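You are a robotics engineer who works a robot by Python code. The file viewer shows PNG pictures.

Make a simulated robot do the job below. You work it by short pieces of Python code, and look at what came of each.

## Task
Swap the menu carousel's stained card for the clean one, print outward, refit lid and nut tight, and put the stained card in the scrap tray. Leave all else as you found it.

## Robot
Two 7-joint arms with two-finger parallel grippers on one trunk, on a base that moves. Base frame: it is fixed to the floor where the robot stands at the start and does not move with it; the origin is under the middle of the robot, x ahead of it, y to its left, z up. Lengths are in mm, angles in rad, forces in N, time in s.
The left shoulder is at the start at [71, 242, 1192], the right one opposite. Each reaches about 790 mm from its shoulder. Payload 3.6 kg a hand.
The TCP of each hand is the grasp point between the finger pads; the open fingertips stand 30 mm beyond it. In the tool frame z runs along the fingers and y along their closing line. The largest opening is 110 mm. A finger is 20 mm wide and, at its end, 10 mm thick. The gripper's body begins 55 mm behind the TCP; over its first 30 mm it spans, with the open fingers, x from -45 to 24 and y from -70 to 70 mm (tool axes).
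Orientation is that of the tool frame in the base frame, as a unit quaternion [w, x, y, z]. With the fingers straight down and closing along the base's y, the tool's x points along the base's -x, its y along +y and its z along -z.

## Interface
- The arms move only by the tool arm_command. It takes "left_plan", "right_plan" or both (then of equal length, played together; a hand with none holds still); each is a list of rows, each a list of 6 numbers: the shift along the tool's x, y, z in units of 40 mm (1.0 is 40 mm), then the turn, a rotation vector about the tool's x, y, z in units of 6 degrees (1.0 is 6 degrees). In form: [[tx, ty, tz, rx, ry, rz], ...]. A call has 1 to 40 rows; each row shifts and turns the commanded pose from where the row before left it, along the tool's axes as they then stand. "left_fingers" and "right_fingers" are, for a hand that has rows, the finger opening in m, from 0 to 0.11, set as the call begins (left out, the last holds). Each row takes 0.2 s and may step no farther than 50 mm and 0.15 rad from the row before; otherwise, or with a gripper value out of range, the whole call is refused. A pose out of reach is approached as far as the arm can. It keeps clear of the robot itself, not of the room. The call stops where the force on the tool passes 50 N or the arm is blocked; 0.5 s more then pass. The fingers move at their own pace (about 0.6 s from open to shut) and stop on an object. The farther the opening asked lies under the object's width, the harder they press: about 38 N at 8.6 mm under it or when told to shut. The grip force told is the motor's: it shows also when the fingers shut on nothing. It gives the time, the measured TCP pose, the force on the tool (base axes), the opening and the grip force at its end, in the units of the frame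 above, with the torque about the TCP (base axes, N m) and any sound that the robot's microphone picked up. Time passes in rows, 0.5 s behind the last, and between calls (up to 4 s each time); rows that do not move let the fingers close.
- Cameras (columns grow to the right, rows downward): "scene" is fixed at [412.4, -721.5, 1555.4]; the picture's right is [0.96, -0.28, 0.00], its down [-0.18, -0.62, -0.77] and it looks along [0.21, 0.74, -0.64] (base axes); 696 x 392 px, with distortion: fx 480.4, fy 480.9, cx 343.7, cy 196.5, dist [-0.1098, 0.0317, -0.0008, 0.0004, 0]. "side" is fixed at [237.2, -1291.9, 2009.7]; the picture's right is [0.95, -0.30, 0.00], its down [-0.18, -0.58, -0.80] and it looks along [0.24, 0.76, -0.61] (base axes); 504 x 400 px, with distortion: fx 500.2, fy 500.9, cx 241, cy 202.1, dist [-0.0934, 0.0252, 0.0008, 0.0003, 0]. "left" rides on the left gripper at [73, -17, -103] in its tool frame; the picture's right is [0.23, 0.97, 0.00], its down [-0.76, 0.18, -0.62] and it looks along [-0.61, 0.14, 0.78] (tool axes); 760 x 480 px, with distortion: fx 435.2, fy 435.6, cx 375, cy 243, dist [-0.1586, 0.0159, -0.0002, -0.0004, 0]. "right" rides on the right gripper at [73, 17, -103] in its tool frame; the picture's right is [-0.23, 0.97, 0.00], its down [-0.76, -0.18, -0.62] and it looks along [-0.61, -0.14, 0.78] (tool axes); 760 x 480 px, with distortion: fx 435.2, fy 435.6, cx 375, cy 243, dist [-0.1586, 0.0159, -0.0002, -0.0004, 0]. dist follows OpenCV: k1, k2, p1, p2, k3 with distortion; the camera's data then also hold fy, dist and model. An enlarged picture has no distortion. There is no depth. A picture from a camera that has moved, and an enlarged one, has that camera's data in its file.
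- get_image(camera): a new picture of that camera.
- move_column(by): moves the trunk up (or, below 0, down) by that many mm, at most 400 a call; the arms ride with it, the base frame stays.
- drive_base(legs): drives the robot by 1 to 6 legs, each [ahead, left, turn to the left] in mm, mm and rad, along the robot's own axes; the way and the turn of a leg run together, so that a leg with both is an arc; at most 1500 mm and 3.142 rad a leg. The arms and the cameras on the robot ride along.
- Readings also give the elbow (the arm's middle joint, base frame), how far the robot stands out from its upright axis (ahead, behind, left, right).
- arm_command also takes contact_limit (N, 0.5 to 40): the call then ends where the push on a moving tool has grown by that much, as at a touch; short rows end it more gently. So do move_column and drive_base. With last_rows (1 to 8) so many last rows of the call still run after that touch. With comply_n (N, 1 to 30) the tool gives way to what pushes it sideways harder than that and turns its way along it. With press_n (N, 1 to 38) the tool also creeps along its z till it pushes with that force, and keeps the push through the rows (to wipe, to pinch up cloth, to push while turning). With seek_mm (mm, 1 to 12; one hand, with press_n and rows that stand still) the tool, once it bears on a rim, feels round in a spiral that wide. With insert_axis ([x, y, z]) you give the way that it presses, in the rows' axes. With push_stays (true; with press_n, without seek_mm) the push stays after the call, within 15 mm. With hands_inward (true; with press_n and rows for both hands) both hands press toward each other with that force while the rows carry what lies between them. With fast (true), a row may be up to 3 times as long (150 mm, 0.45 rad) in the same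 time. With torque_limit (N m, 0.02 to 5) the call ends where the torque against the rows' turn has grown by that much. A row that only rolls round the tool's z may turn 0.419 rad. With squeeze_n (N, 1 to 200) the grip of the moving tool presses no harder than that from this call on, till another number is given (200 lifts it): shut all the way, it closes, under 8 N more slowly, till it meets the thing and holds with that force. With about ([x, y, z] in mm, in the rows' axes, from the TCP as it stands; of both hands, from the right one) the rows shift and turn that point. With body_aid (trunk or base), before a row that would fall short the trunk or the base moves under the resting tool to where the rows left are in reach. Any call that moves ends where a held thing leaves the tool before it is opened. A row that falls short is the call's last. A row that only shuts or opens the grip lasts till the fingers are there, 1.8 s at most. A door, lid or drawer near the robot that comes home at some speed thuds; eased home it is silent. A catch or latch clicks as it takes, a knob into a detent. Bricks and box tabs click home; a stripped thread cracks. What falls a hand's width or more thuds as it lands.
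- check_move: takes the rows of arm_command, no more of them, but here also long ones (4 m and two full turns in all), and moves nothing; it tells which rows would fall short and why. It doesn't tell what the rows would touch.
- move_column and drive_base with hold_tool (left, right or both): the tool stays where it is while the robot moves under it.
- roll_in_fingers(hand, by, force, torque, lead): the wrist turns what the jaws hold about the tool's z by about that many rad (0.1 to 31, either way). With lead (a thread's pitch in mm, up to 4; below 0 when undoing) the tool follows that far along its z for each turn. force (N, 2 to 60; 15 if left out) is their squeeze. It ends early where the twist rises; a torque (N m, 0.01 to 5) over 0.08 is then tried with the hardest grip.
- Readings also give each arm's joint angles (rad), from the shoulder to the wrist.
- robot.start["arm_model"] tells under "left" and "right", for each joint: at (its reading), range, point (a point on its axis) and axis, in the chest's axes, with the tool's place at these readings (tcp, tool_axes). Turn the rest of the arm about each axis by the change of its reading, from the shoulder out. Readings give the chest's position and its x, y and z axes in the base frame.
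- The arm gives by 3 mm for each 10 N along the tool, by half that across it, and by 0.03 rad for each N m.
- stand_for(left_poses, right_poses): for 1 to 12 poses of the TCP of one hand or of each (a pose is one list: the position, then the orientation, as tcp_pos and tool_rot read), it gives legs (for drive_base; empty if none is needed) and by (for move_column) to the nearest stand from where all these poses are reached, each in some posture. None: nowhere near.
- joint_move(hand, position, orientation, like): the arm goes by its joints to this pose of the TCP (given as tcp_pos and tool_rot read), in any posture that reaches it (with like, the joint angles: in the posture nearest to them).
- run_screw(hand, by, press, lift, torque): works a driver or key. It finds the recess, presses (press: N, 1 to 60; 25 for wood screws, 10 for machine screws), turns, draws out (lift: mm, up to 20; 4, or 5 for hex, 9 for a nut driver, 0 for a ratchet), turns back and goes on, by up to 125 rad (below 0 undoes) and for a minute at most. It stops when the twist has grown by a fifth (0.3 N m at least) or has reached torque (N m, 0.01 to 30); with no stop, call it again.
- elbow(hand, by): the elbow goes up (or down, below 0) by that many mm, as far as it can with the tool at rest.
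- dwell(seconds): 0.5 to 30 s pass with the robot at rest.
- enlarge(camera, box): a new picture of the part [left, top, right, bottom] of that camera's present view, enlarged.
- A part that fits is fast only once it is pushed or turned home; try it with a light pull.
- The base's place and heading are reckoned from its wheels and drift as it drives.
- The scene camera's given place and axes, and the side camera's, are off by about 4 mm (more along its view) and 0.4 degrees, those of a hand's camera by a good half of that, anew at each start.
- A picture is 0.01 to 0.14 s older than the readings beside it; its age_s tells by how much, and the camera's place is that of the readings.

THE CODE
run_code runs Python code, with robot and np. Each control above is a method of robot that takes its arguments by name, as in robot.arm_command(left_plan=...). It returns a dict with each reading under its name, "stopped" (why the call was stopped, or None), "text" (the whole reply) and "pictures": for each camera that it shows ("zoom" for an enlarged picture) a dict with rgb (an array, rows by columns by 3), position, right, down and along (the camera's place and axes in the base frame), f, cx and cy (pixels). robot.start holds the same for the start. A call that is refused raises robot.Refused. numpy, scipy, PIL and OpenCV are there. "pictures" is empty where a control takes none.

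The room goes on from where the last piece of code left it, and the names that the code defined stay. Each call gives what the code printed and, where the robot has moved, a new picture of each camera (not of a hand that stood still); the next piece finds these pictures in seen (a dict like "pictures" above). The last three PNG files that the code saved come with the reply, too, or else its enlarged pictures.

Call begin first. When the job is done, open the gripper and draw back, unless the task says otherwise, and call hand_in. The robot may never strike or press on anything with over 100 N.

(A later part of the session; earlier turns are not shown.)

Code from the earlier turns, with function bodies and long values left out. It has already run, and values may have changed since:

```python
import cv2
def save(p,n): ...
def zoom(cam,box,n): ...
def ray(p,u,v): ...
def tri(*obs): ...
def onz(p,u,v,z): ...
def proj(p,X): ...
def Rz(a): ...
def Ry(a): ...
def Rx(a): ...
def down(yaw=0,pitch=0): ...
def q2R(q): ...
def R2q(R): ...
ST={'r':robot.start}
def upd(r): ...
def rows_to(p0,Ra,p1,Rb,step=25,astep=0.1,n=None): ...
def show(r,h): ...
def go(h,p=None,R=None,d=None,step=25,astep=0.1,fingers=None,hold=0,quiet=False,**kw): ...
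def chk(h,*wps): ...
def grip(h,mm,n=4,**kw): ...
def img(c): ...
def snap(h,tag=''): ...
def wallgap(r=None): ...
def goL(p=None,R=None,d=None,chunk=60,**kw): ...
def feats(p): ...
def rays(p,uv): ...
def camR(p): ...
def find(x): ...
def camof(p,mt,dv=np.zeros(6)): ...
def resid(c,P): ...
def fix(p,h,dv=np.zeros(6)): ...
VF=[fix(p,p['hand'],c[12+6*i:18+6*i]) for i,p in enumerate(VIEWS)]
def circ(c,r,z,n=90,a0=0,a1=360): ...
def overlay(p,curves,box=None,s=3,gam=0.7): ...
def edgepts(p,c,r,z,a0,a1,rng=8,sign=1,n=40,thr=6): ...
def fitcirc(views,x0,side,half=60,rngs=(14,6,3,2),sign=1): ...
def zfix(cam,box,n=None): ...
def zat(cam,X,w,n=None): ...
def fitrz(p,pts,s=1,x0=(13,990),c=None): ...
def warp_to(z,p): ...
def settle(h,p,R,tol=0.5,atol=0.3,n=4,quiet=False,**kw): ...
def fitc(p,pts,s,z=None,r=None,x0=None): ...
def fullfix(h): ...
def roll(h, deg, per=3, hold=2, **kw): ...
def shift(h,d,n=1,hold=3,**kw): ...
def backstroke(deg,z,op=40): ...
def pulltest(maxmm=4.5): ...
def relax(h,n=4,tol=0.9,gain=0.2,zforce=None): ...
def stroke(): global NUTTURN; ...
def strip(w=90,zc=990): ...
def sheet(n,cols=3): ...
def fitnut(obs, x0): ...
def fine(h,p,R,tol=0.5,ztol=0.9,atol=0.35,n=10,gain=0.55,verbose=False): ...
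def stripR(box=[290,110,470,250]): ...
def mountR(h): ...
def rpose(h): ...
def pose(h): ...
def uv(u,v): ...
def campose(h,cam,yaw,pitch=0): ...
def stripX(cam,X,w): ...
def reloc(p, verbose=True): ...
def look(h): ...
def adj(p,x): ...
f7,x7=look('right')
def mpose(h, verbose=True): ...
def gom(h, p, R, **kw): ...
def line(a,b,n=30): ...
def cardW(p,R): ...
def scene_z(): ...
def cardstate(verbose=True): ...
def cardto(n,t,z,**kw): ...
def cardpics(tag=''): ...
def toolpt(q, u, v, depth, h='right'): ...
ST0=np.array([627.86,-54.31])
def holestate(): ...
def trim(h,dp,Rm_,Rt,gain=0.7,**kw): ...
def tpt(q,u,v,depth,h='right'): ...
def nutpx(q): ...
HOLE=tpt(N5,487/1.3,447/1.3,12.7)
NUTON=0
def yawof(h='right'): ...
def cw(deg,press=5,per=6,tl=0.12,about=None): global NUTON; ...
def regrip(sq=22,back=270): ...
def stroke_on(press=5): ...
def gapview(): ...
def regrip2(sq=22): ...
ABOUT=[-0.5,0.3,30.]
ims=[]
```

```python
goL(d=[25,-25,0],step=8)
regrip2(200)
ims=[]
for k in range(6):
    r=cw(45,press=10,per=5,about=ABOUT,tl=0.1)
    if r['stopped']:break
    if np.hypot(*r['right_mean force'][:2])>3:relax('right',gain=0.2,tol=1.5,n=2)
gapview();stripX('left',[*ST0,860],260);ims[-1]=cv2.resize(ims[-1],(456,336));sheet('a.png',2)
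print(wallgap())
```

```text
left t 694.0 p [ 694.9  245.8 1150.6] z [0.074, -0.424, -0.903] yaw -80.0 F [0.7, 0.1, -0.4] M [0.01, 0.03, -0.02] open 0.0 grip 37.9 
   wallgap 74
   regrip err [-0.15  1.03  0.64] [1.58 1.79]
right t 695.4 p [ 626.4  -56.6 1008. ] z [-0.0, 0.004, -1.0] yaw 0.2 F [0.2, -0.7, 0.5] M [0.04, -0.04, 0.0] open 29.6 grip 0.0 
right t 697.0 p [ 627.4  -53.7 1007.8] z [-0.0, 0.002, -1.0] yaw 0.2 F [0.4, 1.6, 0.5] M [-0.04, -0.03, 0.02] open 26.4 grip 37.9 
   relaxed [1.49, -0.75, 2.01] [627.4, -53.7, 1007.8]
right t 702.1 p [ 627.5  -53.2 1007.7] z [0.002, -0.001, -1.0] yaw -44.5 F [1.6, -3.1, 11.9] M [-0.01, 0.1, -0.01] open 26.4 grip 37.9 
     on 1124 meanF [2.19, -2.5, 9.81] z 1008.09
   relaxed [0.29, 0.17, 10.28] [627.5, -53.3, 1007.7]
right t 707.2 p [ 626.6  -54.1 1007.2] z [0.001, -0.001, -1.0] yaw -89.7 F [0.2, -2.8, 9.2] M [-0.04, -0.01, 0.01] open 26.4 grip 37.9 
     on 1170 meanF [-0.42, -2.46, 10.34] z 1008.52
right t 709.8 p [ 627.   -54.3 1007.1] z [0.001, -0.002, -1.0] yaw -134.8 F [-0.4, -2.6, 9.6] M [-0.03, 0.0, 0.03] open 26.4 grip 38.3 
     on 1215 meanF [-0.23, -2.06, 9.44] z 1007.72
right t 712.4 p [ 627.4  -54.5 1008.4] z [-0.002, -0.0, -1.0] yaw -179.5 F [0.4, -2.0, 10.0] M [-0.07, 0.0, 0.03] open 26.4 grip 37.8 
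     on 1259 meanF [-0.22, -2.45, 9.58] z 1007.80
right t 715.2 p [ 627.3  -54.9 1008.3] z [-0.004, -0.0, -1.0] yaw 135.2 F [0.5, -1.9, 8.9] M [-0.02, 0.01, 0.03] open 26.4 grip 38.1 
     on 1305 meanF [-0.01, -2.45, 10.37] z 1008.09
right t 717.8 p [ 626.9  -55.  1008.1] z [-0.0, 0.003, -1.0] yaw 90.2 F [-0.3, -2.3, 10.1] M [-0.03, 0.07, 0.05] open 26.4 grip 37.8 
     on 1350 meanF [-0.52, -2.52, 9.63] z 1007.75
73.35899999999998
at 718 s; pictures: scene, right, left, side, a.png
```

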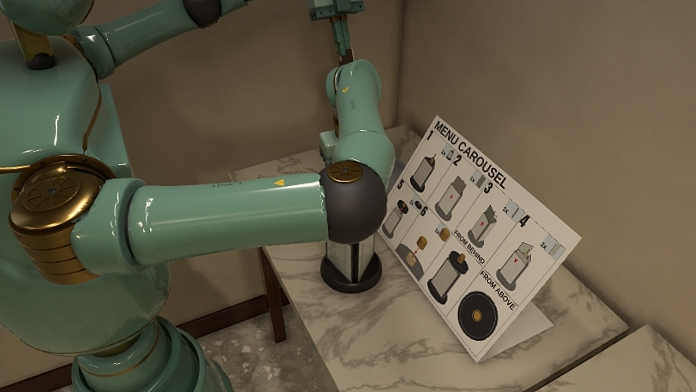

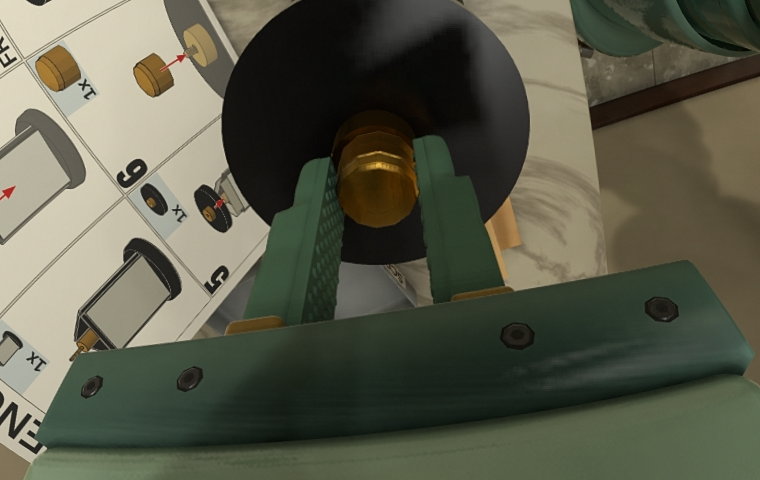

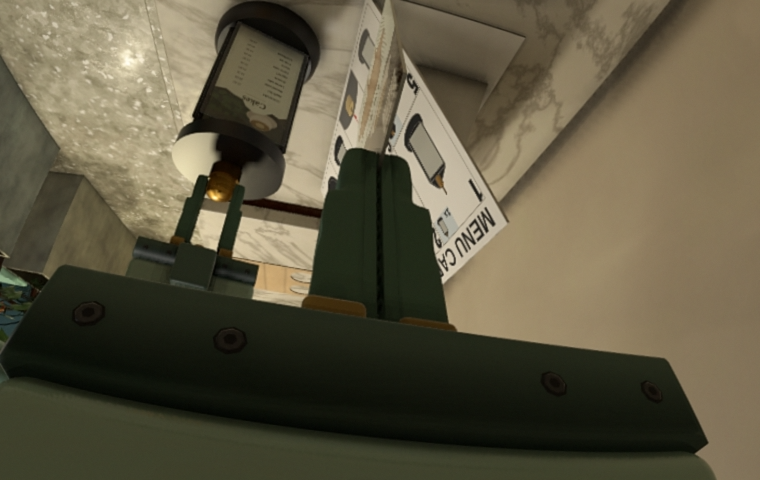

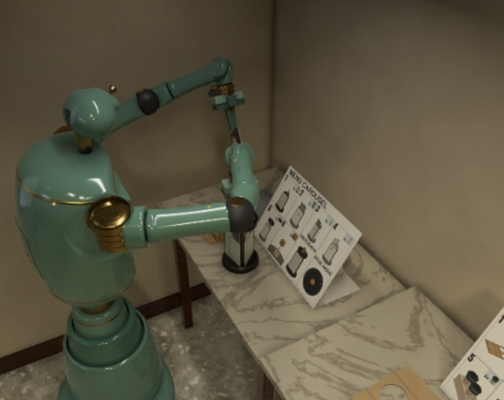

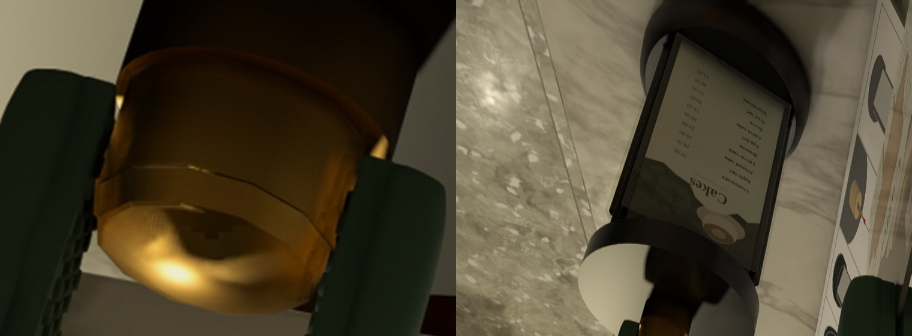

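```python
relax('right',gain=0.2,tol=1.5,n=3,zforce=0)
grip('right',38,2)
roll('right',270,20,hold=1,about=ABOUT)
NUTON-=200;regrip2(200);NUTON+=200
for k in range(9):
    r=cw(30,press=14,per=3,about=ABOUT,tl=0.1)
    if r['stopped'] or r['right_moment'][2]>0.11:break
    if np.hypot(*r['right_mean force'][:2])>3.5:relax('right',gain=0.2,tol=1.5,n=2)
ims=[];gapview();stripX('left',[*ST0,860],260);ims[-1]=cv2.resize(ims[-1],(456,336));sheet('a.png',2)
zfix('right',[290,110,470,250],'b.png')
```

```text
relaxed [-2.16, -0.53, 1.43] [626.9, -55.0, 1007.1]
right t 722.0 p [ 626.7  -54.5 1007.6] z [-0.0, 0.003, -1.0] yaw 90.2 F [-0.6, 0.3, -0.1] M [0.03, -0.03, -0.02] open 37.5 grip 0.0 
right t 725.5 p [ 627.2  -56.1 1007.7] z [-0.0, 0.004, -1.0] yaw 0.3 F [-1.0, -0.5, -0.3] M [-0.01, -0.01, -0.01] open 37.5 grip 0.1 
   regrip err [-0.23  1.24  1.31] [-0.51  2.62]
right t 726.8 p [ 626.7  -53.7 1008.5] z [-0.0, 0.002, -1.0] yaw 0.1 F [-0.1, -0.3, -0.5] M [-0.03, -0.01, -0.01] open 30.6 grip 0.1 
right t 728.4 p [ 626.5  -54.2 1008.2] z [-0.0, 0.004, -1.0] yaw 0.1 F [0.9, -0.9, -0.2] M [0.03, 0.0, -0.03] open 26.3 grip 38.2 
   relaxed [-1.79, -0.69, -0.14] [626.5, -54.2, 1008.2]
right t 733.7 p [ 626.5  -54.  1008. ] z [-0.001, -0.002, -1.0] yaw -29.8 F [-1.4, -2.8, 14.0] M [-0.11, 0.14, 0.03] open 26.3 grip 37.9 
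     on 1380 meanF [-1.96, -3.06, 14.1] z 1008.39
   relaxed [-0.84, -0.56, 13.63] [626.5, -54.0, 1008.0]
right t 738.1 p [ 627.8  -53.5 1008.2] z [0.005, 0.004, -1.0] yaw -59.3 F [0.4, -0.7, 12.6] M [-0.08, -0.05, -0.01] open 26.3 grip 38.0 
     on 1409 meanF [1.21, -0.79, 14.38] z 1008.11
right t 741.1 p [ 627.9  -53.3 1007.8] z [0.006, 0.0, -1.0] yaw -80.6 F [-2.1, -0.4, -0.3] M [0.0, 0.0, -0.02] open 26.3 grip 37.7 STOP:stopped in row 8 (right hand): the torque grew by the amount asked; the commanded pose is now the measured one
     on 1430 meanF None z 1007.90
at 741 s; pictures: scene, right, side, a.png, b.png
```

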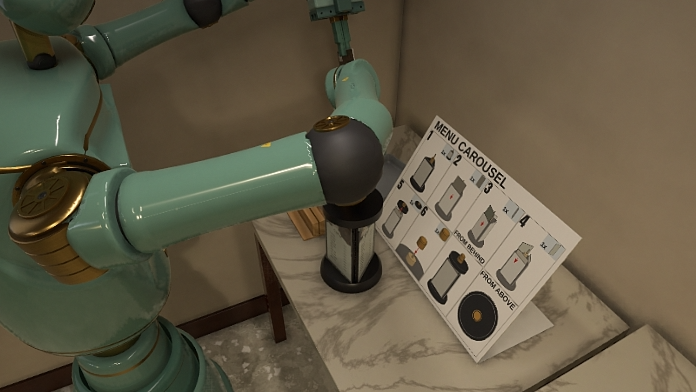

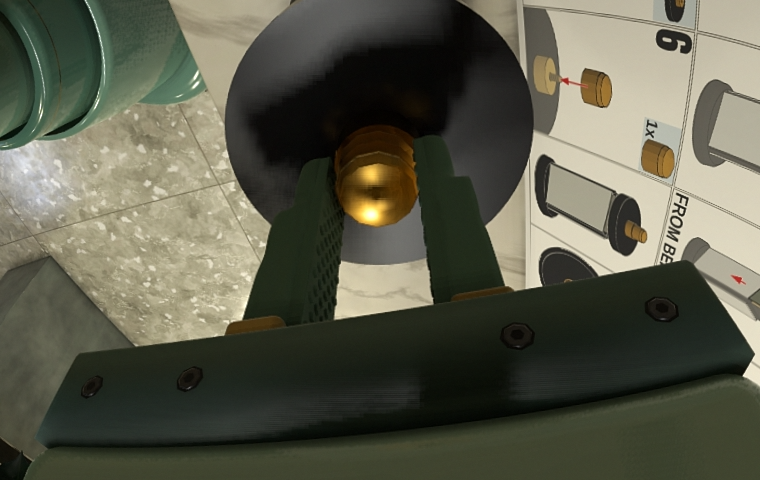

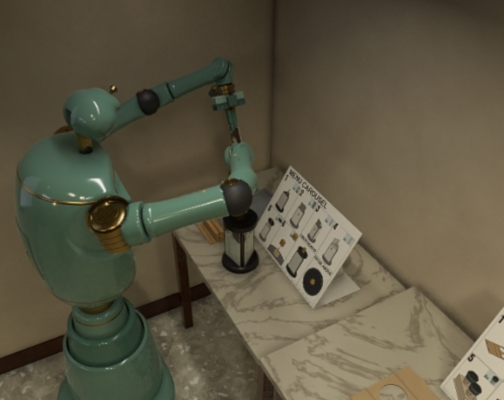

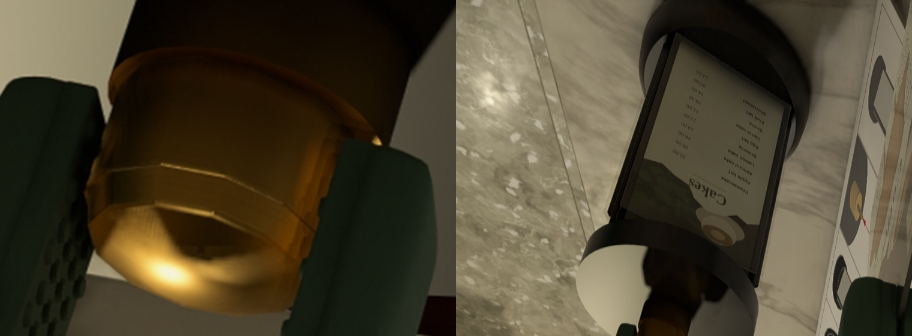

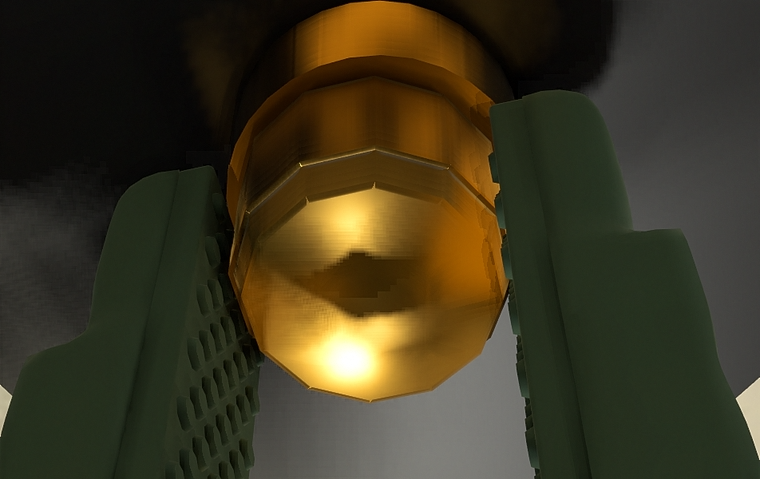

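```python
def carview():
    return zfix('left',[170,0,330,130])
cv0=carview()
def cardiff():
    q=carview();a=cv2.cvtColor(cv0['rgb'],cv2.COLOR_RGB2GRAY);b=cv2.cvtColor(q['rgb'],cv2.COLOR_RGB2GRAY)
    def sh(box):
        t=a[box[1]:box[3],box[0]:box[2]];m=cv2.matchTemplate(b,t,cv2.TM_CCOEFF_NORMED);_,s,_,l=cv2.minMaxLoc(m);return np.array(l)-box[:2]
    return q,sh
r=upd(robot.arm_command(right_plan=[[0.]*6]*5,press_n=18));show(r,'right')
for k in range(10):
    r=cw(3,press=18,per=1.5,tl=None,about=ABOUT)
    if r['stopped'] or r['right_moment'][2]>0.26:break
q=carview();save(np.hstack([cv0['rgb'],q['rgb']]),'a.png')
zfix('right',[290,110,470,250],'b.png')
print(r['text'])
```

```text
right t 742.4 p [ 627.9  -53.3 1007.8] z [0.007, 0.002, -1.0] yaw -80.5 F [-1.7, -3.1, 17.9] M [-0.07, 0.08, 0.0] open 26.3 grip 38.0 
right t 743.5 p [ 627.8  -53.3 1007.7] z [0.01, 0.002, -1.0] yaw -83.7 F [-1.4, -4.4, 19.2] M [-0.13, 0.13, 0.11] open 26.3 grip 38.2 
     on 1434 meanF [-1.12, -3.38, 17.88] z 1008.11
right t 744.8 p [ 627.8  -53.3 1007.7] z [0.008, 0.0, -1.0] yaw -86.4 F [-1.8, -2.9, 18.2] M [-0.1, 0.13, 0.16] open 26.3 grip 38.0 
     on 1436 meanF [-1.07, -2.83, 18.14] z 1008.04
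right t 746.0 p [ 627.8  -53.2 1007.7] z [0.011, 0.0, -1.0] yaw -89.4 F [-0.7, -3.2, 17.5] M [-0.14, 0.19, 0.11] open 26.3 grip 38.0 
     on 1439 meanF [-1.78, -2.94, 18.24] z 1008.23
right t 747.1 p [ 626.3  -54.2 1007.2] z [0.006, -0.0, -1.0] yaw -92.4 F [-3.0, -2.9, 18.4] M [-0.13, 0.05, 0.19] open 26.3 grip 38.5 
     on 1442 meanF [-1.74, -3.07, 17.81] z 1007.07
right t 748.5 p [ 626.2  -54.1 1007.2] z [0.008, -0.0, -1.0] yaw -95.1 F [-2.6, -3.6, 16.8] M [-0.12, 0.13, 0.19] open 26.3 grip 37.7 
     on 1445 meanF [-1.26, -2.88, 18.11] z 1008.56
right t 749.6 p [ 626.2  -54.1 1007.1] z [0.011, -0.001, -1.0] yaw -98.3 F [-0.9, -3.4, 16.8] M [-0.11, 0.21, 0.18] open 26.3 grip 38.0 
     on 1448 meanF [-1.2, -3.28, 17.83] z 1006.91
right t 750.9 p [ 626.4  -54.1 1007. ] z [0.006, 0.002, -1.0] yaw -101.2 F [-2.3, -2.8, 18.8] M [-0.15, 0.08, 0.19] open 26.3 grip 37.8 
     on 1451 meanF [-1.92, -3.33, 17.84] z 1008.01
right t 752.1 p [ 626.3  -54.1 1007. ] z [0.01, 0.003, -1.0] yaw -104.2 F [-1.5, -3.1, 18.3] M [-0.1, 0.17, 0.18] open 26.3 grip 38.3 
     on 1454 meanF [-0.81, -3.47, 18.06] z 1007.82
right t 753.5 p [ 626.4  -54.  1006.9] z [0.01, -0.0, -1.0] yaw -107.3 F [-1.5, -3.6, 15.7] M [-0.14, 0.07, 0.19] open 26.3 grip 38.0 
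     on 1457 meanF [-1.16, -3.42, 17.72] z 1006.80
right t 754.6 p [ 626.3  -54.  1006.8] z [0.011, -0.002, -1.0] yaw -110.1 F [-2.1, -2.7, 17.9] M [-0.09, 0.18, 0.21] open 26.3 grip 38.1 
     on 1460 meanF [-1.13, -3.27, 18.46] z 1007.40
time_s: 754.6
left_tcp_pos: [692.9, 244.3, 1150.7]
left_tool_rot: [0.169, 0.627, 0.747, -0.141]
left_ft_force: [0.6, -0.4, 0.7]
left_mean force: [0.03, -0.01, -0.27]
left_moment: [0.0, -0.01, -0.02]
left_opening: 0.0
left_grip_force: 38.0
left_joint angles: [1.789, 0.391, -1.159, 0.808, 2.491, -2.182, -0.323]
left_elbow: [409.2, 350.1, 1228.9]
right_tcp_pos: [626.3, -54.0, 1006.8]
right_tool_rot: [0.004, 0.82, 0.573, 0.004]
right_ft_force: [-2.1, -2.7, 17.9]
right_mean force: [-1.13, -3.27, 18.46]
right_moment: [-0.09, 0.18, 0.21]
right_opening: 26.3
right_grip_force: 38.1
right_joint angles: [1.93, 0.433, -1.857, 1.62, -1.88, 1.639, -0.382]
right_elbow: [529.2, -321.3, 1248.5]
right joints allow a turn about the tool's z of: [3.84, -2.618]
trunk travel left (down, up): [-308.0, 455.0]
robot x, y, heading: [110.5, -48.8, 0.187]
stands out: [685.0, 309.0, 408.0, 417.0]
chest position: [159.5, -39.5, 1195.0]
chest axes: [[0.9723, 0.1871, -0.1398], [-0.1889, 0.982, 0.0], [0.1373, 0.0264, 0.9902]]
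stops so far: 1
at 755 s; pictures: scene, right, side, a.png, b.png
```

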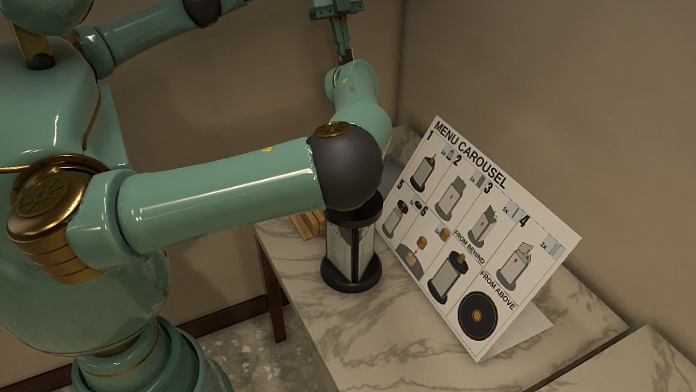

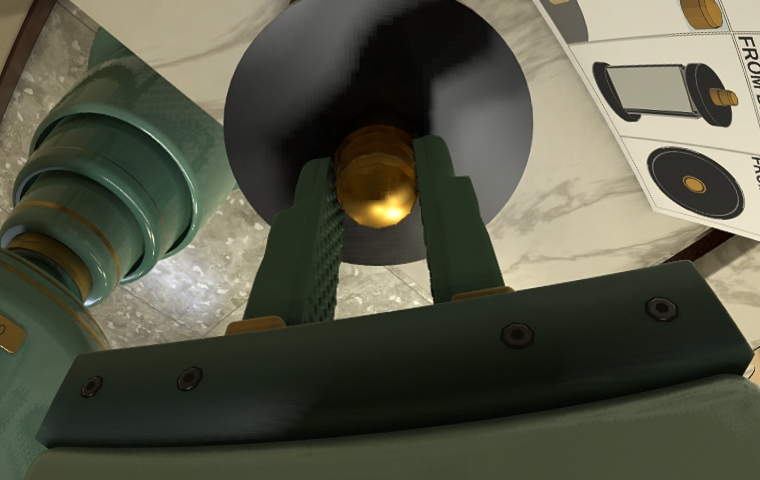

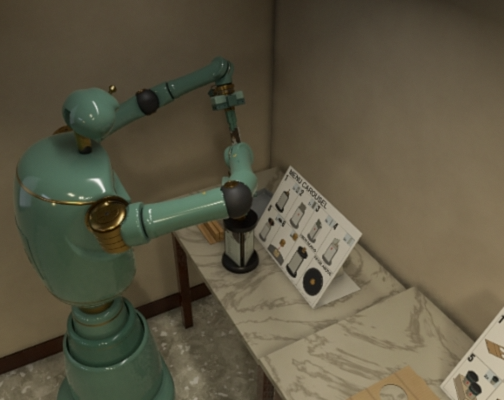

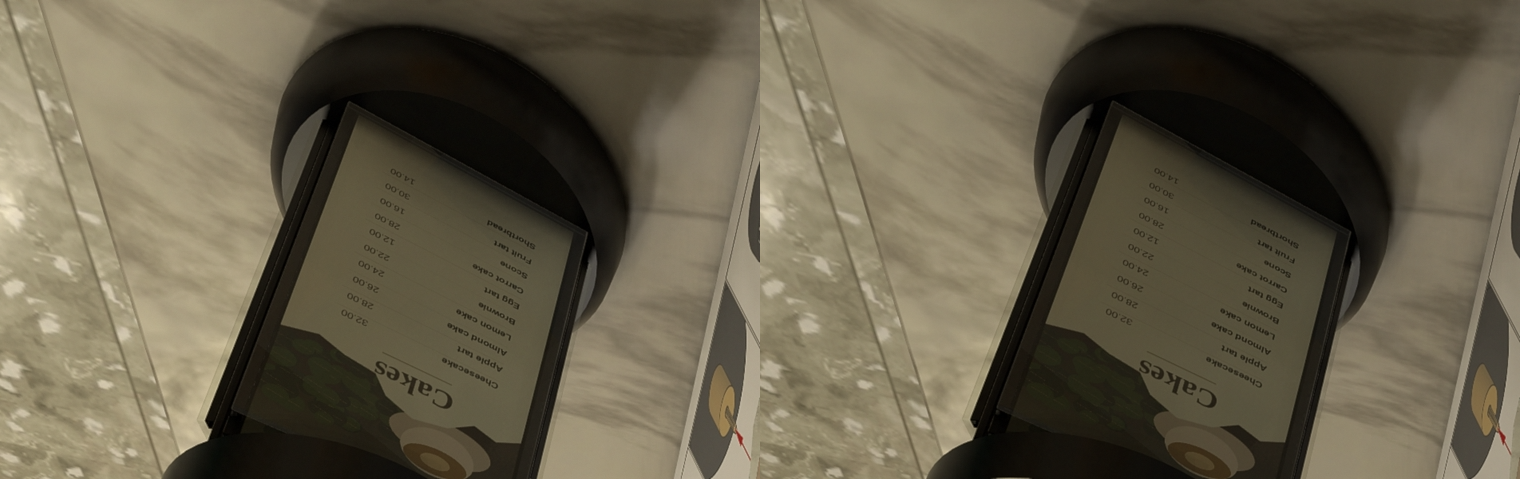

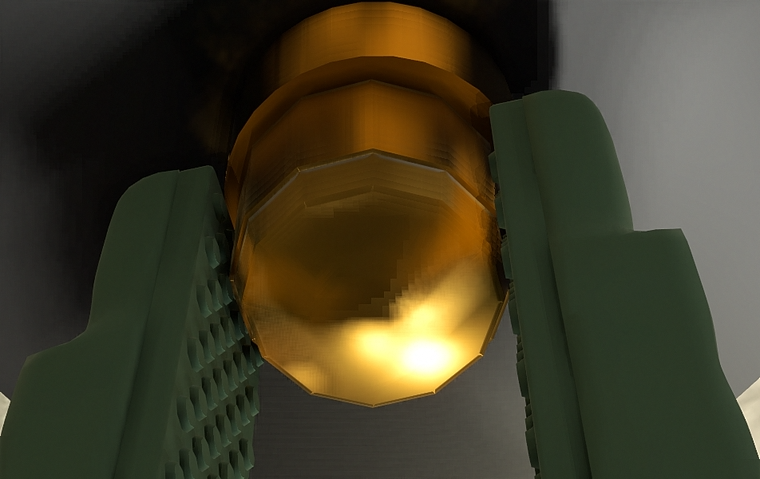

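```python
relax('right',gain=0.2,tol=1.5,n=2)
for k in range(10):
    r=cw(4,press=18,per=2,tl=None,about=ABOUT)
    if r['stopped'] or r['right_moment'][2]>0.3:break
q=carview();save(np.hstack([cv0['rgb'],q['rgb']]),'a.png')
zfix('right',[290,110,470,250],'b.png')
zat('left',[*ST0,978],70,'c.png')
print(r['text'].split('\n')[-3:])
```

```text
relaxed [-1.06, -0.88, 17.89] [626.3, -54.0, 1006.8]
right t 757.4 p [ 626.8  -53.4 1006.8] z [0.007, -0.0, -1.0] yaw -114.3 F [-0.4, -0.2, 18.2] M [-0.05, 0.09, 0.25] open 26.3 grip 38.1 
     on 1464 meanF [-0.89, -1.1, 17.71] z 1006.12
right t 758.6 p [ 626.8  -53.4 1006.8] z [0.007, -0.0, -1.0] yaw -118.2 F [-0.7, -0.2, 18.4] M [0.06, 0.16, 0.27] open 26.3 grip 38.4 
     on 1468 meanF [-0.75, -0.3, 17.89] z 1006.86
right t 759.8 p [ 626.8  -53.4 1006.7] z [0.011, 0.001, -1.0] yaw -122.2 F [0.4, -0.4, 17.8] M [0.03, 0.16, 0.33] open 26.3 grip 38.0 
     on 1472 meanF [-0.7, -1.17, 17.54] z 1006.26
['chest position: [159.6, -39.2, 1194.9]', 'chest axes: [[0.9723, 0.187, -0.14], [-0.1889, 0.982, -0.0002], [0.1374, 0.0267, 0.9902]]', 'stops so far: 1']
at 760 s; pictures: scene, right, side, a.png, b.png, c.png
```

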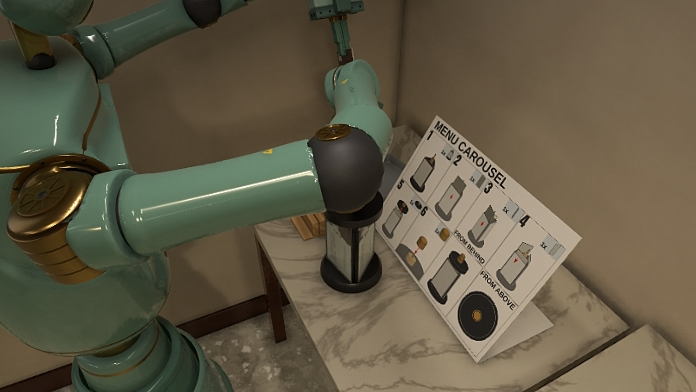

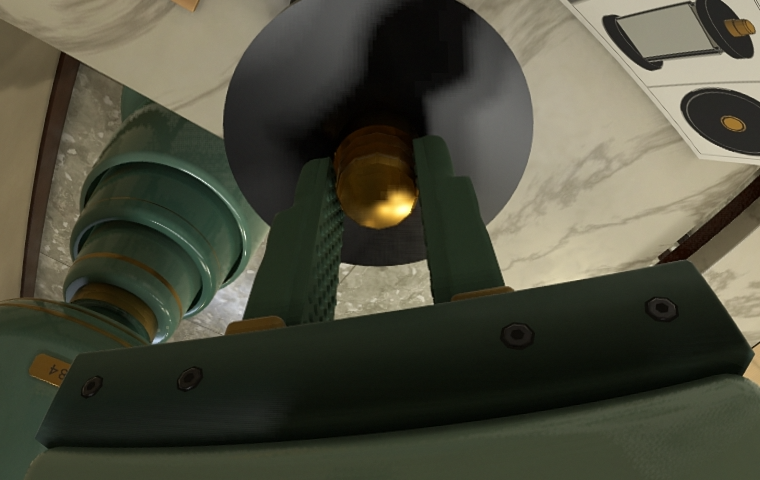

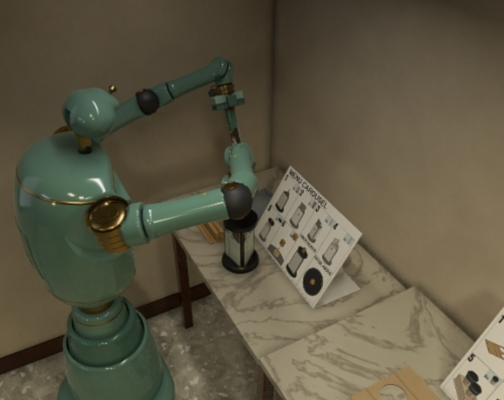

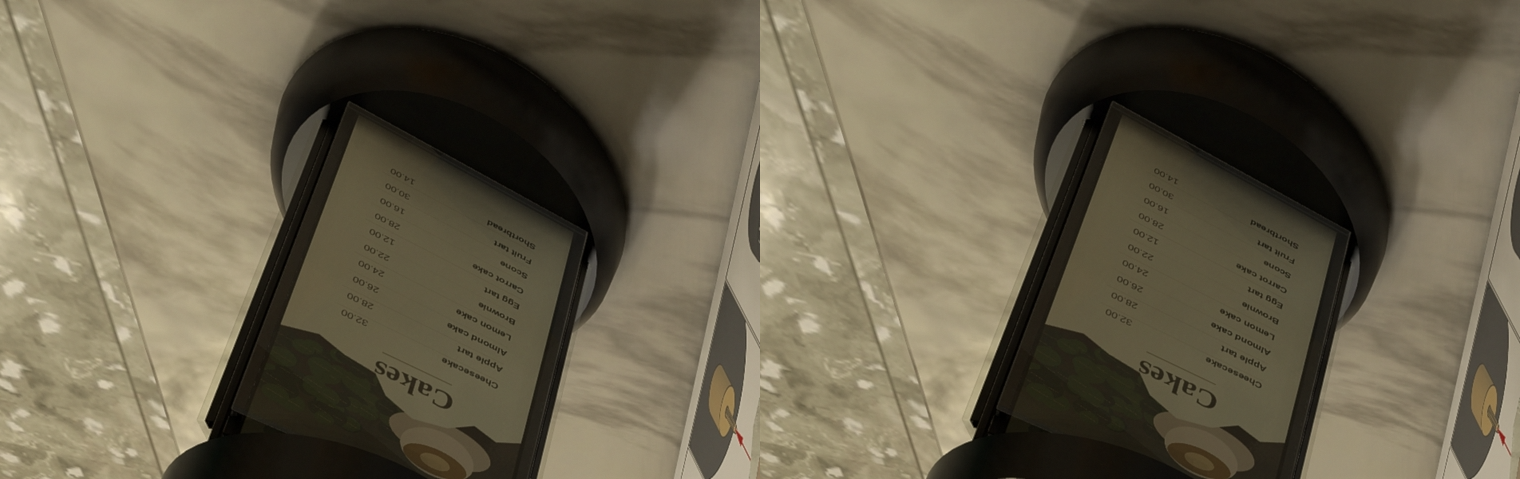

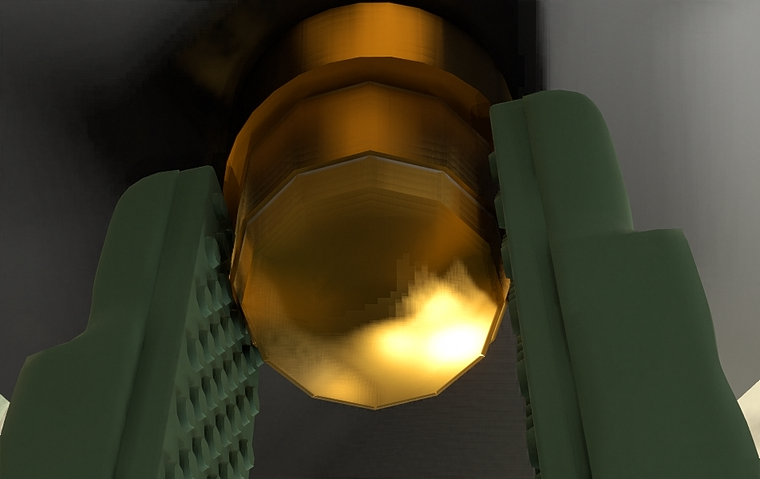

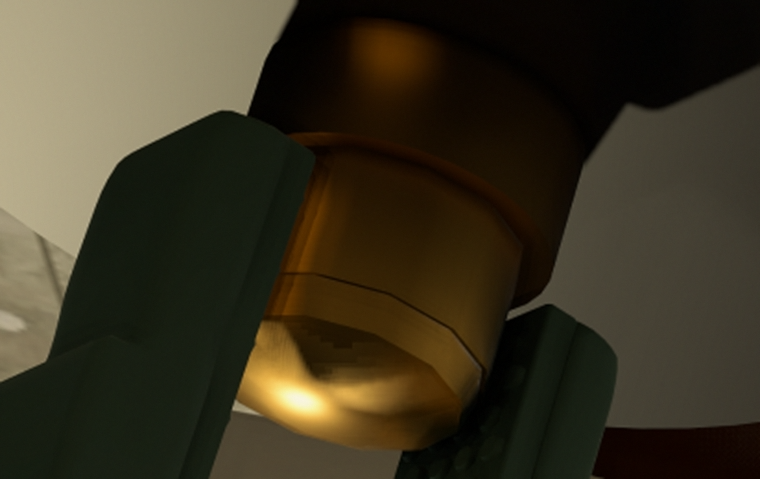

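```python
r=roll('right',0.6,1,hold=2)
for k in range(8):
    r=shift('right',[0,0,1.2 if k<3 else 0.6],hold=2)
    if r['right_mean force'][2]<1.5:break
for k in range(3):
    r=roll('right',-3.5,1.2,hold=3,about=ABOUT)
    if r['stopped'] or r['right_moment'][2]>0.36:break
q=carview();save(np.hstack([cv0['rgb'],q['rgb']]),'a.png')
zfix('right',[290,110,470,250],'b.png')
```

```text
right t 760.5 p [ 626.7  -53.5 1006.6] z [0.011, 0.004, -1.0] yaw -122.1 F [-0.8, -0.6, 16.6] M [0.0, 0.16, 0.08] open 26.3 grip 38.1 
right t 761.2 p [ 626.7  -53.5 1006.6] z [0.011, 0.004, -1.0] yaw -122.1 F [-0.8, 0.3, 15.8] M [-0.07, 0.07, 0.07] open 26.3 grip 37.9 
     meanF [-0.76, -0.3, 15.58]
right t 761.9 p [ 626.7  -53.5 1006.6] z [0.011, 0.004, -1.0] yaw -122.1 F [0.4, 0.1, 13.4] M [0.04, 0.07, 0.05] open 26.3 grip 38.4 
     meanF [-0.89, 0.33, 13.0]
right t 762.6 p [ 626.7  -53.5 1006.6] z [0.011, 0.004, -1.0] yaw -122.1 F [-1.5, 1.4, 12.0] M [0.02, 0.07, 0.05] open 26.3 grip 38.3 
     meanF [-1.11, 0.54, 11.46]
right t 763.3 p [ 626.7  -53.5 1006.6] z [0.011, 0.004, -1.0] yaw -122.1 F [-0.1, 0.5, 11.4] M [-0.03, 0.07, 0.05] open 26.3 grip 38.2 
     meanF [-1.06, 0.97, 11.26]
right t 764.0 p [ 626.7  -53.5 1006.6] z [0.011, 0.004, -1.0] yaw -122.1 F [-1.8, 0.8, 8.4] M [0.03, 0.05, 0.09] open 26.3 grip 37.6 
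     meanF [-1.0, 0.78, 9.04]
right t 764.7 p [ 626.7  -53.5 1006.6] z [0.011, 0.004, -1.0] yaw -122.1 F [0.3, 0.6, 9.3] M [0.01, 0.03, 0.06] open 26.3 grip 38.2 
     meanF [1.13, 0.38, 9.63]
right t 765.4 p [ 626.7  -53.5 1006.6] z [0.011, 0.004, -1.0] yaw -122.1 F [0.8, 1.3, 6.8] M [0.01, 0.01, 0.03] open 26.3 grip 38.1 
     meanF [0.78, 0.47, 7.06]
right t 766.1 p [ 626.8  -53.5 1006.6] z [0.011, 0.004, -1.0] yaw -122.1 F [-1.7, 1.3, 4.4] M [0.07, -0.01, 0.06] open 26.3 grip 38.3 
     meanF [-1.11, 1.58, 4.73]
right t 767.4 p [ 626.9  -53.4 1006.6] z [0.009, 0.0, -1.0] yaw -125.1 F [-1.2, 1.0, 2.1] M [-0.04, 0.04, 0.28] open 26.3 grip 37.7 
right t 768.7 p [ 626.9  -53.4 1006.6] z [0.009, -0.0, -1.0] yaw -128.3 F [-0.9, 1.0, 5.0] M [-0.08, 0.06, 0.31] open 26.3 grip 37.9 
right t 770.0 p [ 626.9  -53.4 1006.6] z [0.009, -0.0, -1.0] yaw -131.9 F [-0.6, 2.6, 5.4] M [-0.01, 0.08, 0.35] open 26.3 grip 38.1
at 770 s; pictures: scene, right, side, a.png, b.png
```

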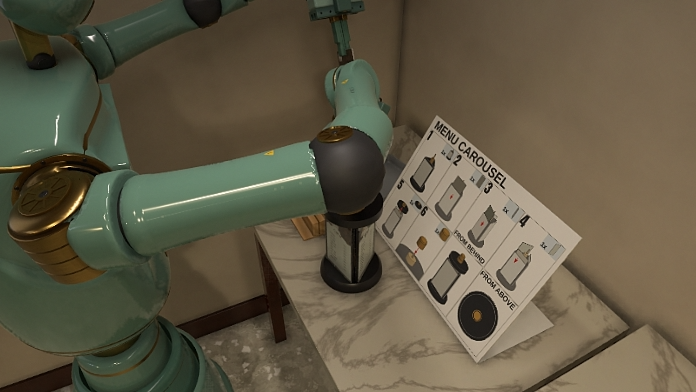

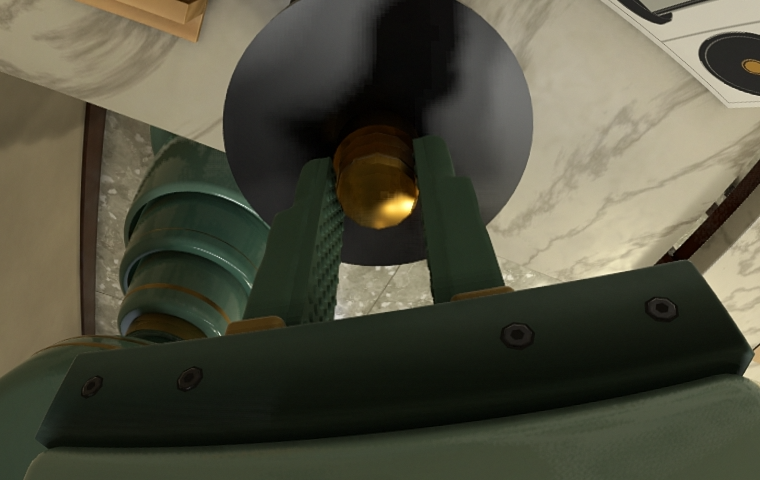

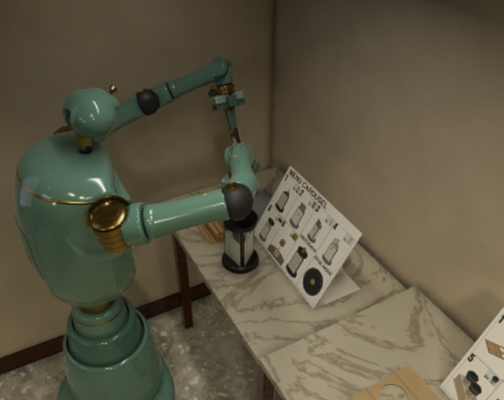

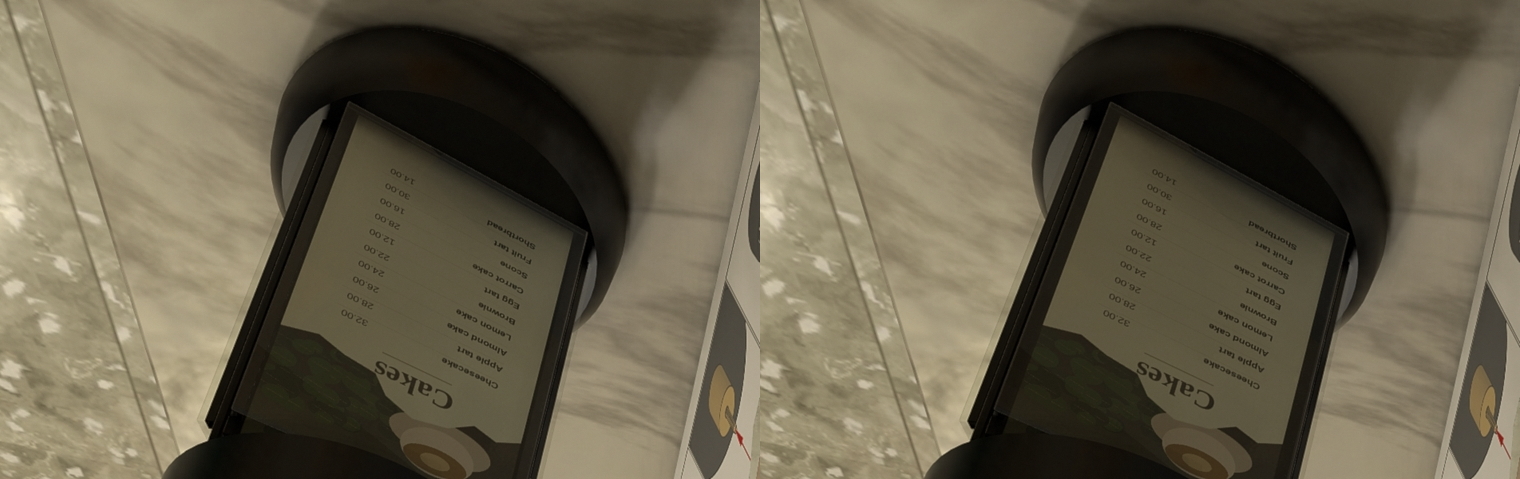

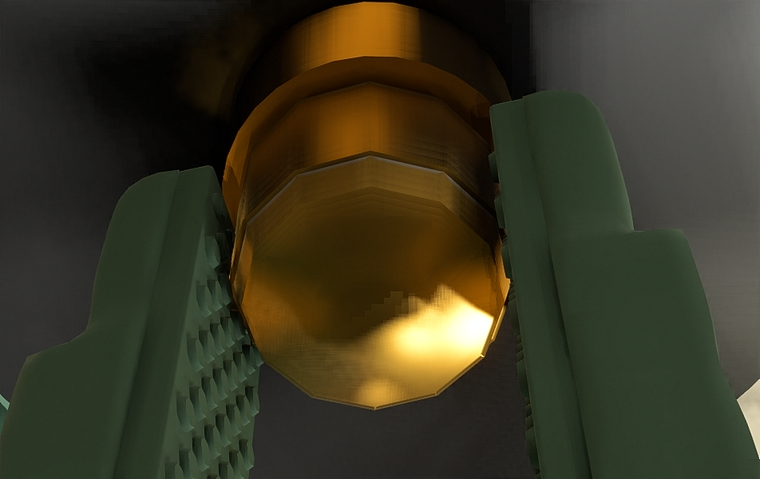

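```python
print(ST['r']['text'].split('\n')[-4:])
r=roll('right',0.6,1,hold=2)
relax('right',gain=0.15,tol=1.5,n=2,zforce=0.5)
grip('right',33,2);grip('right',50,2)
r=shift('right',[0,0,30],n=6,contact_limit=5)
go('right',d=[0,0,50],step=15)
zat('left',[*ST0,972],110,'a.png')
go('right',[590,-120,1100],down(-40),astep=0.14,fingers=110)
go('right',[520,-110,1050],down(18,5),astep=0.14,hold=2);f,x=look('right')
q=adj(zat('right',[*ST0,900],400),x)
save(overlay(q,[circ(ST0,58.8,961.8,120),circ(ST0,12.1,995,30),circ(ST0,67.4,766,120)],s=1.3),'b.png')
```

```text
['stands out: [686.0, 309.0, 409.0, 418.0]', 'chest position: [161.8, -39.7, 1194.9]', 'chest axes: [[0.9722, 0.187, -0.1408], [-0.189, 0.982, -0.0003], [0.1383, 0.0269, 0.99]]', 'stops so far: 1']
right t 770.7 p [ 626.9  -53.5 1006.6] z [0.009, -0.0, -1.0] yaw -132.0 F [-0.9, 1.0, 4.7] M [-0.07, 0.07, -0.01] open 26.3 grip 38.2 
   relaxed [-1.97, -0.14, 0.64] [626.9, -53.4, 1006.6]
right t 774.2 p [ 628.2  -54.  1005.7] z [0.009, -0.0, -1.0] yaw -131.9 F [0.5, -0.1, -0.7] M [0.01, -0.02, 0.03] open 32.5 grip 0.0 
right t 775.6 p [ 628.3  -54.4 1005.6] z [0.009, -0.0, -1.0] yaw -131.9 F [0.0, 0.6, -0.2] M [0.02, -0.02, -0.03] open 50.7 grip 0.0 
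right t 777.6 p [ 627.6  -54.4 1034. ] z [0.009, -0.0, -1.0] yaw -131.9 F [-0.6, 0.8, -0.3] M [0.0, 0.02, -0.02] open 50.7 grip 0.1 
     meanF [-0.06, -0.52, -0.14]
right t 779.0 p [ 627.8  -54.9 1085. ] z [0.009, -0.0, -1.0] yaw -131.9 F [0.2, 0.5, 1.2] M [-0.02, 0.03, 0.02] open 50.7 grip 0.3 
right t 781.9 p [ 592.1 -119.5 1100.3] z [-0.007, 0.005, -1.0] yaw -40.1 F [0.9, 0.6, -0.4] M [-0.01, 0.0, -0.01] open 109.6 grip 0.0 
right t 784.0 p [ 520.8 -108.4 1048.6] z [0.087, 0.024, -0.996] yaw 18.1 F [0.6, 0.5, 0.1] M [-0.02, -0.06, -0.01] open 109.6 grip 0.1 
reloc 252 inl 236 [-0.24  0.35  0.09  0.47 -1.48 -0.64]
at 784 s; pictures: scene, right, side, a.png, b.png
```

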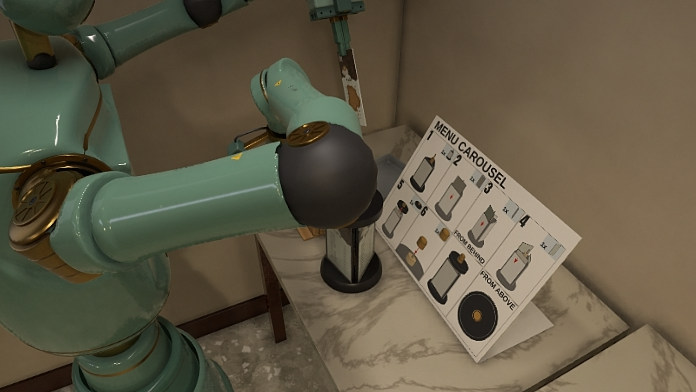

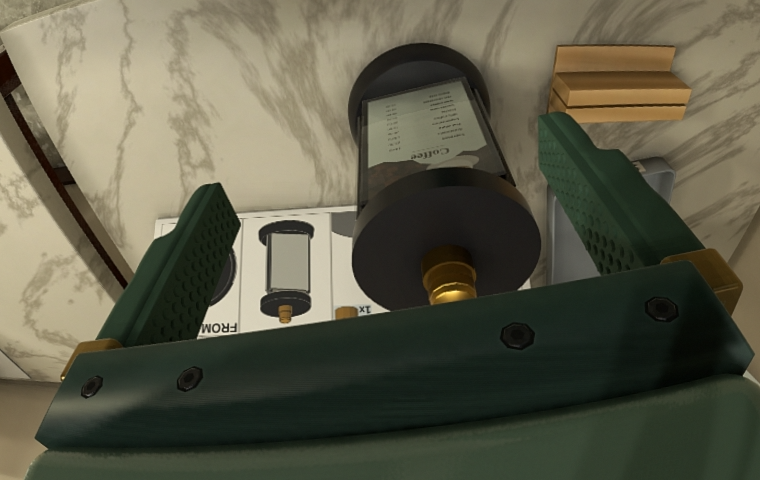

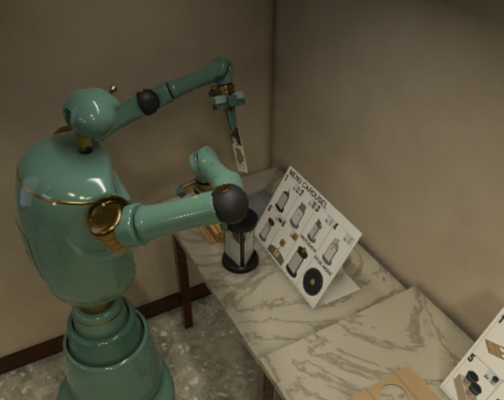

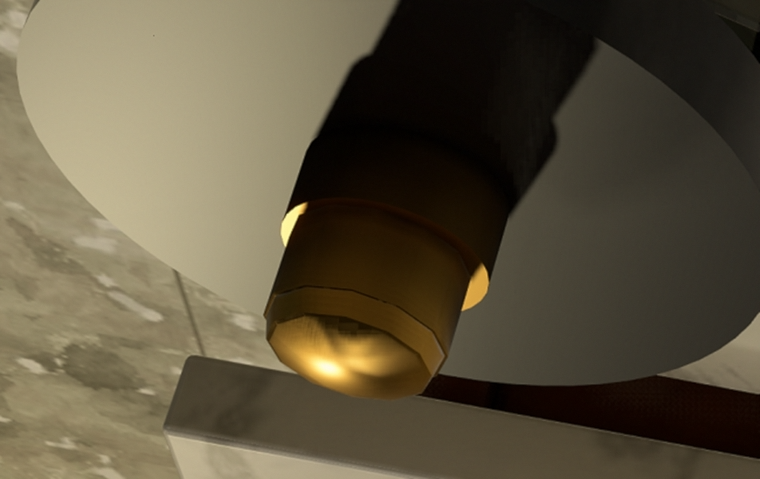

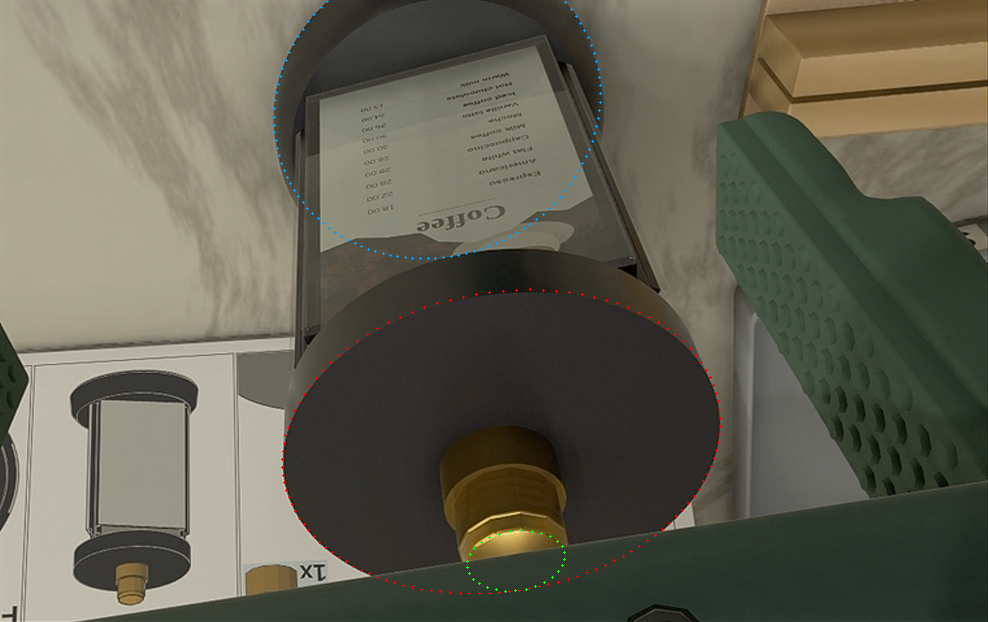

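```python
go('right',[560,-280,1110],down(10),step=20)
F7=adj(f7,x7)
TC=[tri((F7,248,55),(VF[0],291,46)),tri((F7,298,197),(VF[0],405,53)),tri((F7,52,130),(VF[0],296,204)),tri((F7,119,235),(VF[0],392,207))]
for t_ in TC:print(t_)
TM=np.mean([t_[0] for t_ in TC],0);ax=(TC[2][0]+TC[3][0]-TC[0][0]-TC[1][0]);ax[2]=0;print(TM,np.linalg.norm(ax)/2);ax/=np.linalg.norm(ax);lat=np.array([-ax[1],ax[0],0]);print(np.degrees(np.arctan2(ax[1],ax[0])))
def slant(al):
    a=np.radians(al);zt=ax*np.cos(a)-np.array([0,0,np.sin(a)]);return np.stack([lat,np.cross(zt,lat),zt],1)
def layp(al,s,z):
    R=slant(al);return np.array([*TM[:2],z])+ax*s-R[:,2]*181,R
WP=[layp(90,-30,930),layp(60,30,880),layp(45,60,850),layp(31,80,830),layp(31,80,768)]
for p,R in WP:print(p,p-R[:,2]*190)
chk('left',*WP)
```

```text
right t 786.5 p [ 560.3 -279.9 1109.2] z [0.004, 0.002, -1.0] yaw 10.0 F [0.7, 0.3, 0.4] M [0.01, 0.01, -0.01] open 109.6 grip 0.0 
(array([691.57,  98.08, 774.47]), array([0.54, 0.54]))
(array([640.22, 227.13, 793.88]), array([0.66, 0.66]))
(array([897.62, 178.01, 788.7 ]), array([4.18, 4.18]))
(array([853.1 , 312.3 , 780.82]), array([0.67, 0.67]))
[770.63 203.88 784.47] 225.14531142527886
21.509571995198165
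[ 742.72  192.88 1111.  ] [ 742.72  192.88 1301.  ]
[ 714.34  181.7  1036.75] [ 625.96  146.87 1201.3 ]
[707.38 178.95 977.99] [ 582.38  129.69 1112.34]
[700.71 176.33 923.22] [ 549.19  116.61 1021.08]
[700.71 176.33 861.22] [549.19 116.61 959.08]
left hand would fall short: row 2 (row 2: the arm is stretched; short by 19.0 mm and 0.105 rad; another posture of the arm reaches the last pose; with body_aid the robot looks for a place from which the rows are in reach)
at 786 s; pictures: scene, right, side
```

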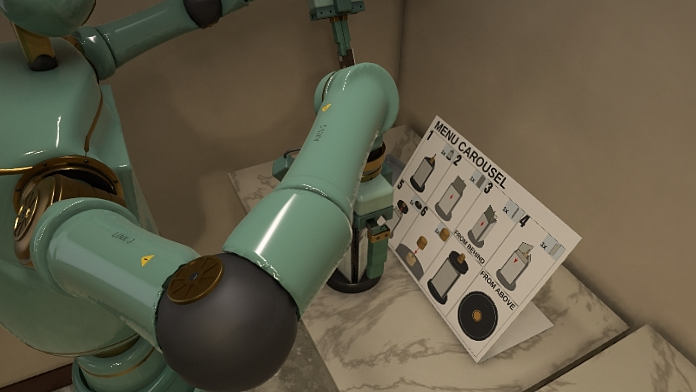

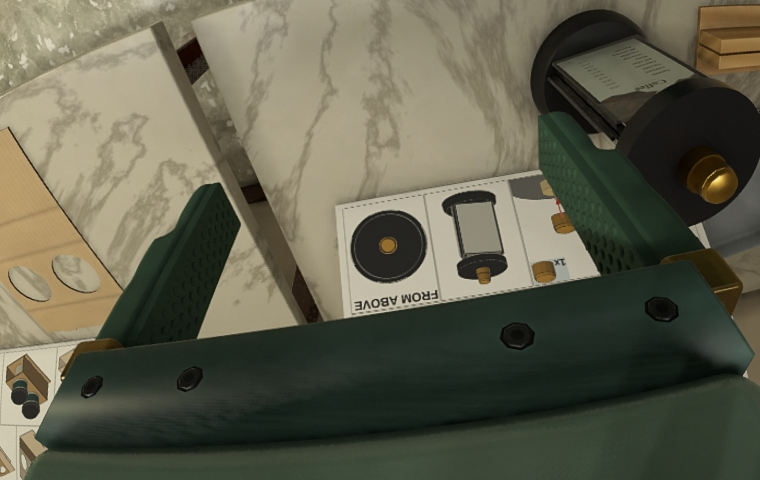

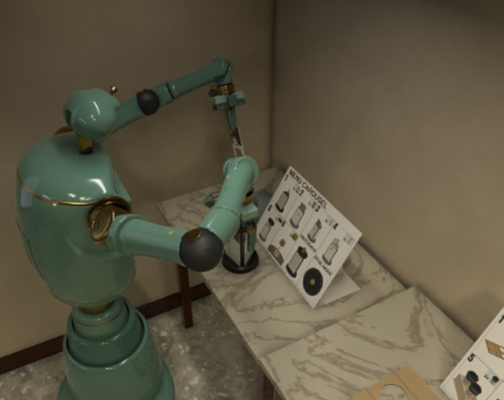

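```python
WP[0]=layp(76,-25,935)
r=chk('left',*WP)
if 'every row' in r['text']:
    for p,R in WP[:4]:
        r=goL(p,R,step=14,astep=0.08)
        if r['stopped']:break
print(r['left_elbow'],r['left_joint angles'])
zat('side',[*TM[:2],850],120,'a.png')
```

```text
every row is in reach
left t 788.9 p [ 706.8  178.9 1109. ] z [0.224, 0.09, -0.97] yaw -68.4 F [0.8, 1.1, 0.2] M [0.0, 0.02, -0.01] open 0.0 grip 38.2 
   wallgap 111
left t 790.7 p [ 713.   184.2 1035.9] z [0.463, 0.18, -0.868] yaw -68.7 F [-0.7, -0.1, -0.2] M [-0.01, 0.05, -0.01] open 0.0 grip 38.4 
   wallgap 77
left t 792.2 p [708.9 179.7 979. ] z [0.658, 0.263, -0.706] yaw -68.7 F [0.2, 0.5, 0.6] M [-0.01, -0.01, 0.04] open 0.0 grip 37.6 
   wallgap 65
left t 793.5 p [699.  176.8 925.5] z [0.797, 0.313, -0.517] yaw -68.4 F [-1.2, -0.1, 0.4] M [0.0, 0.0, -0.09] open 0.0 grip 37.7 
   wallgap 70
[392.4, 350.5, 1094.5] [1.4, 0.414, -1.7, 1.634, 0.688, -1.621, 0.628]
at 794 s; pictures: scene, left, side, a.png
```

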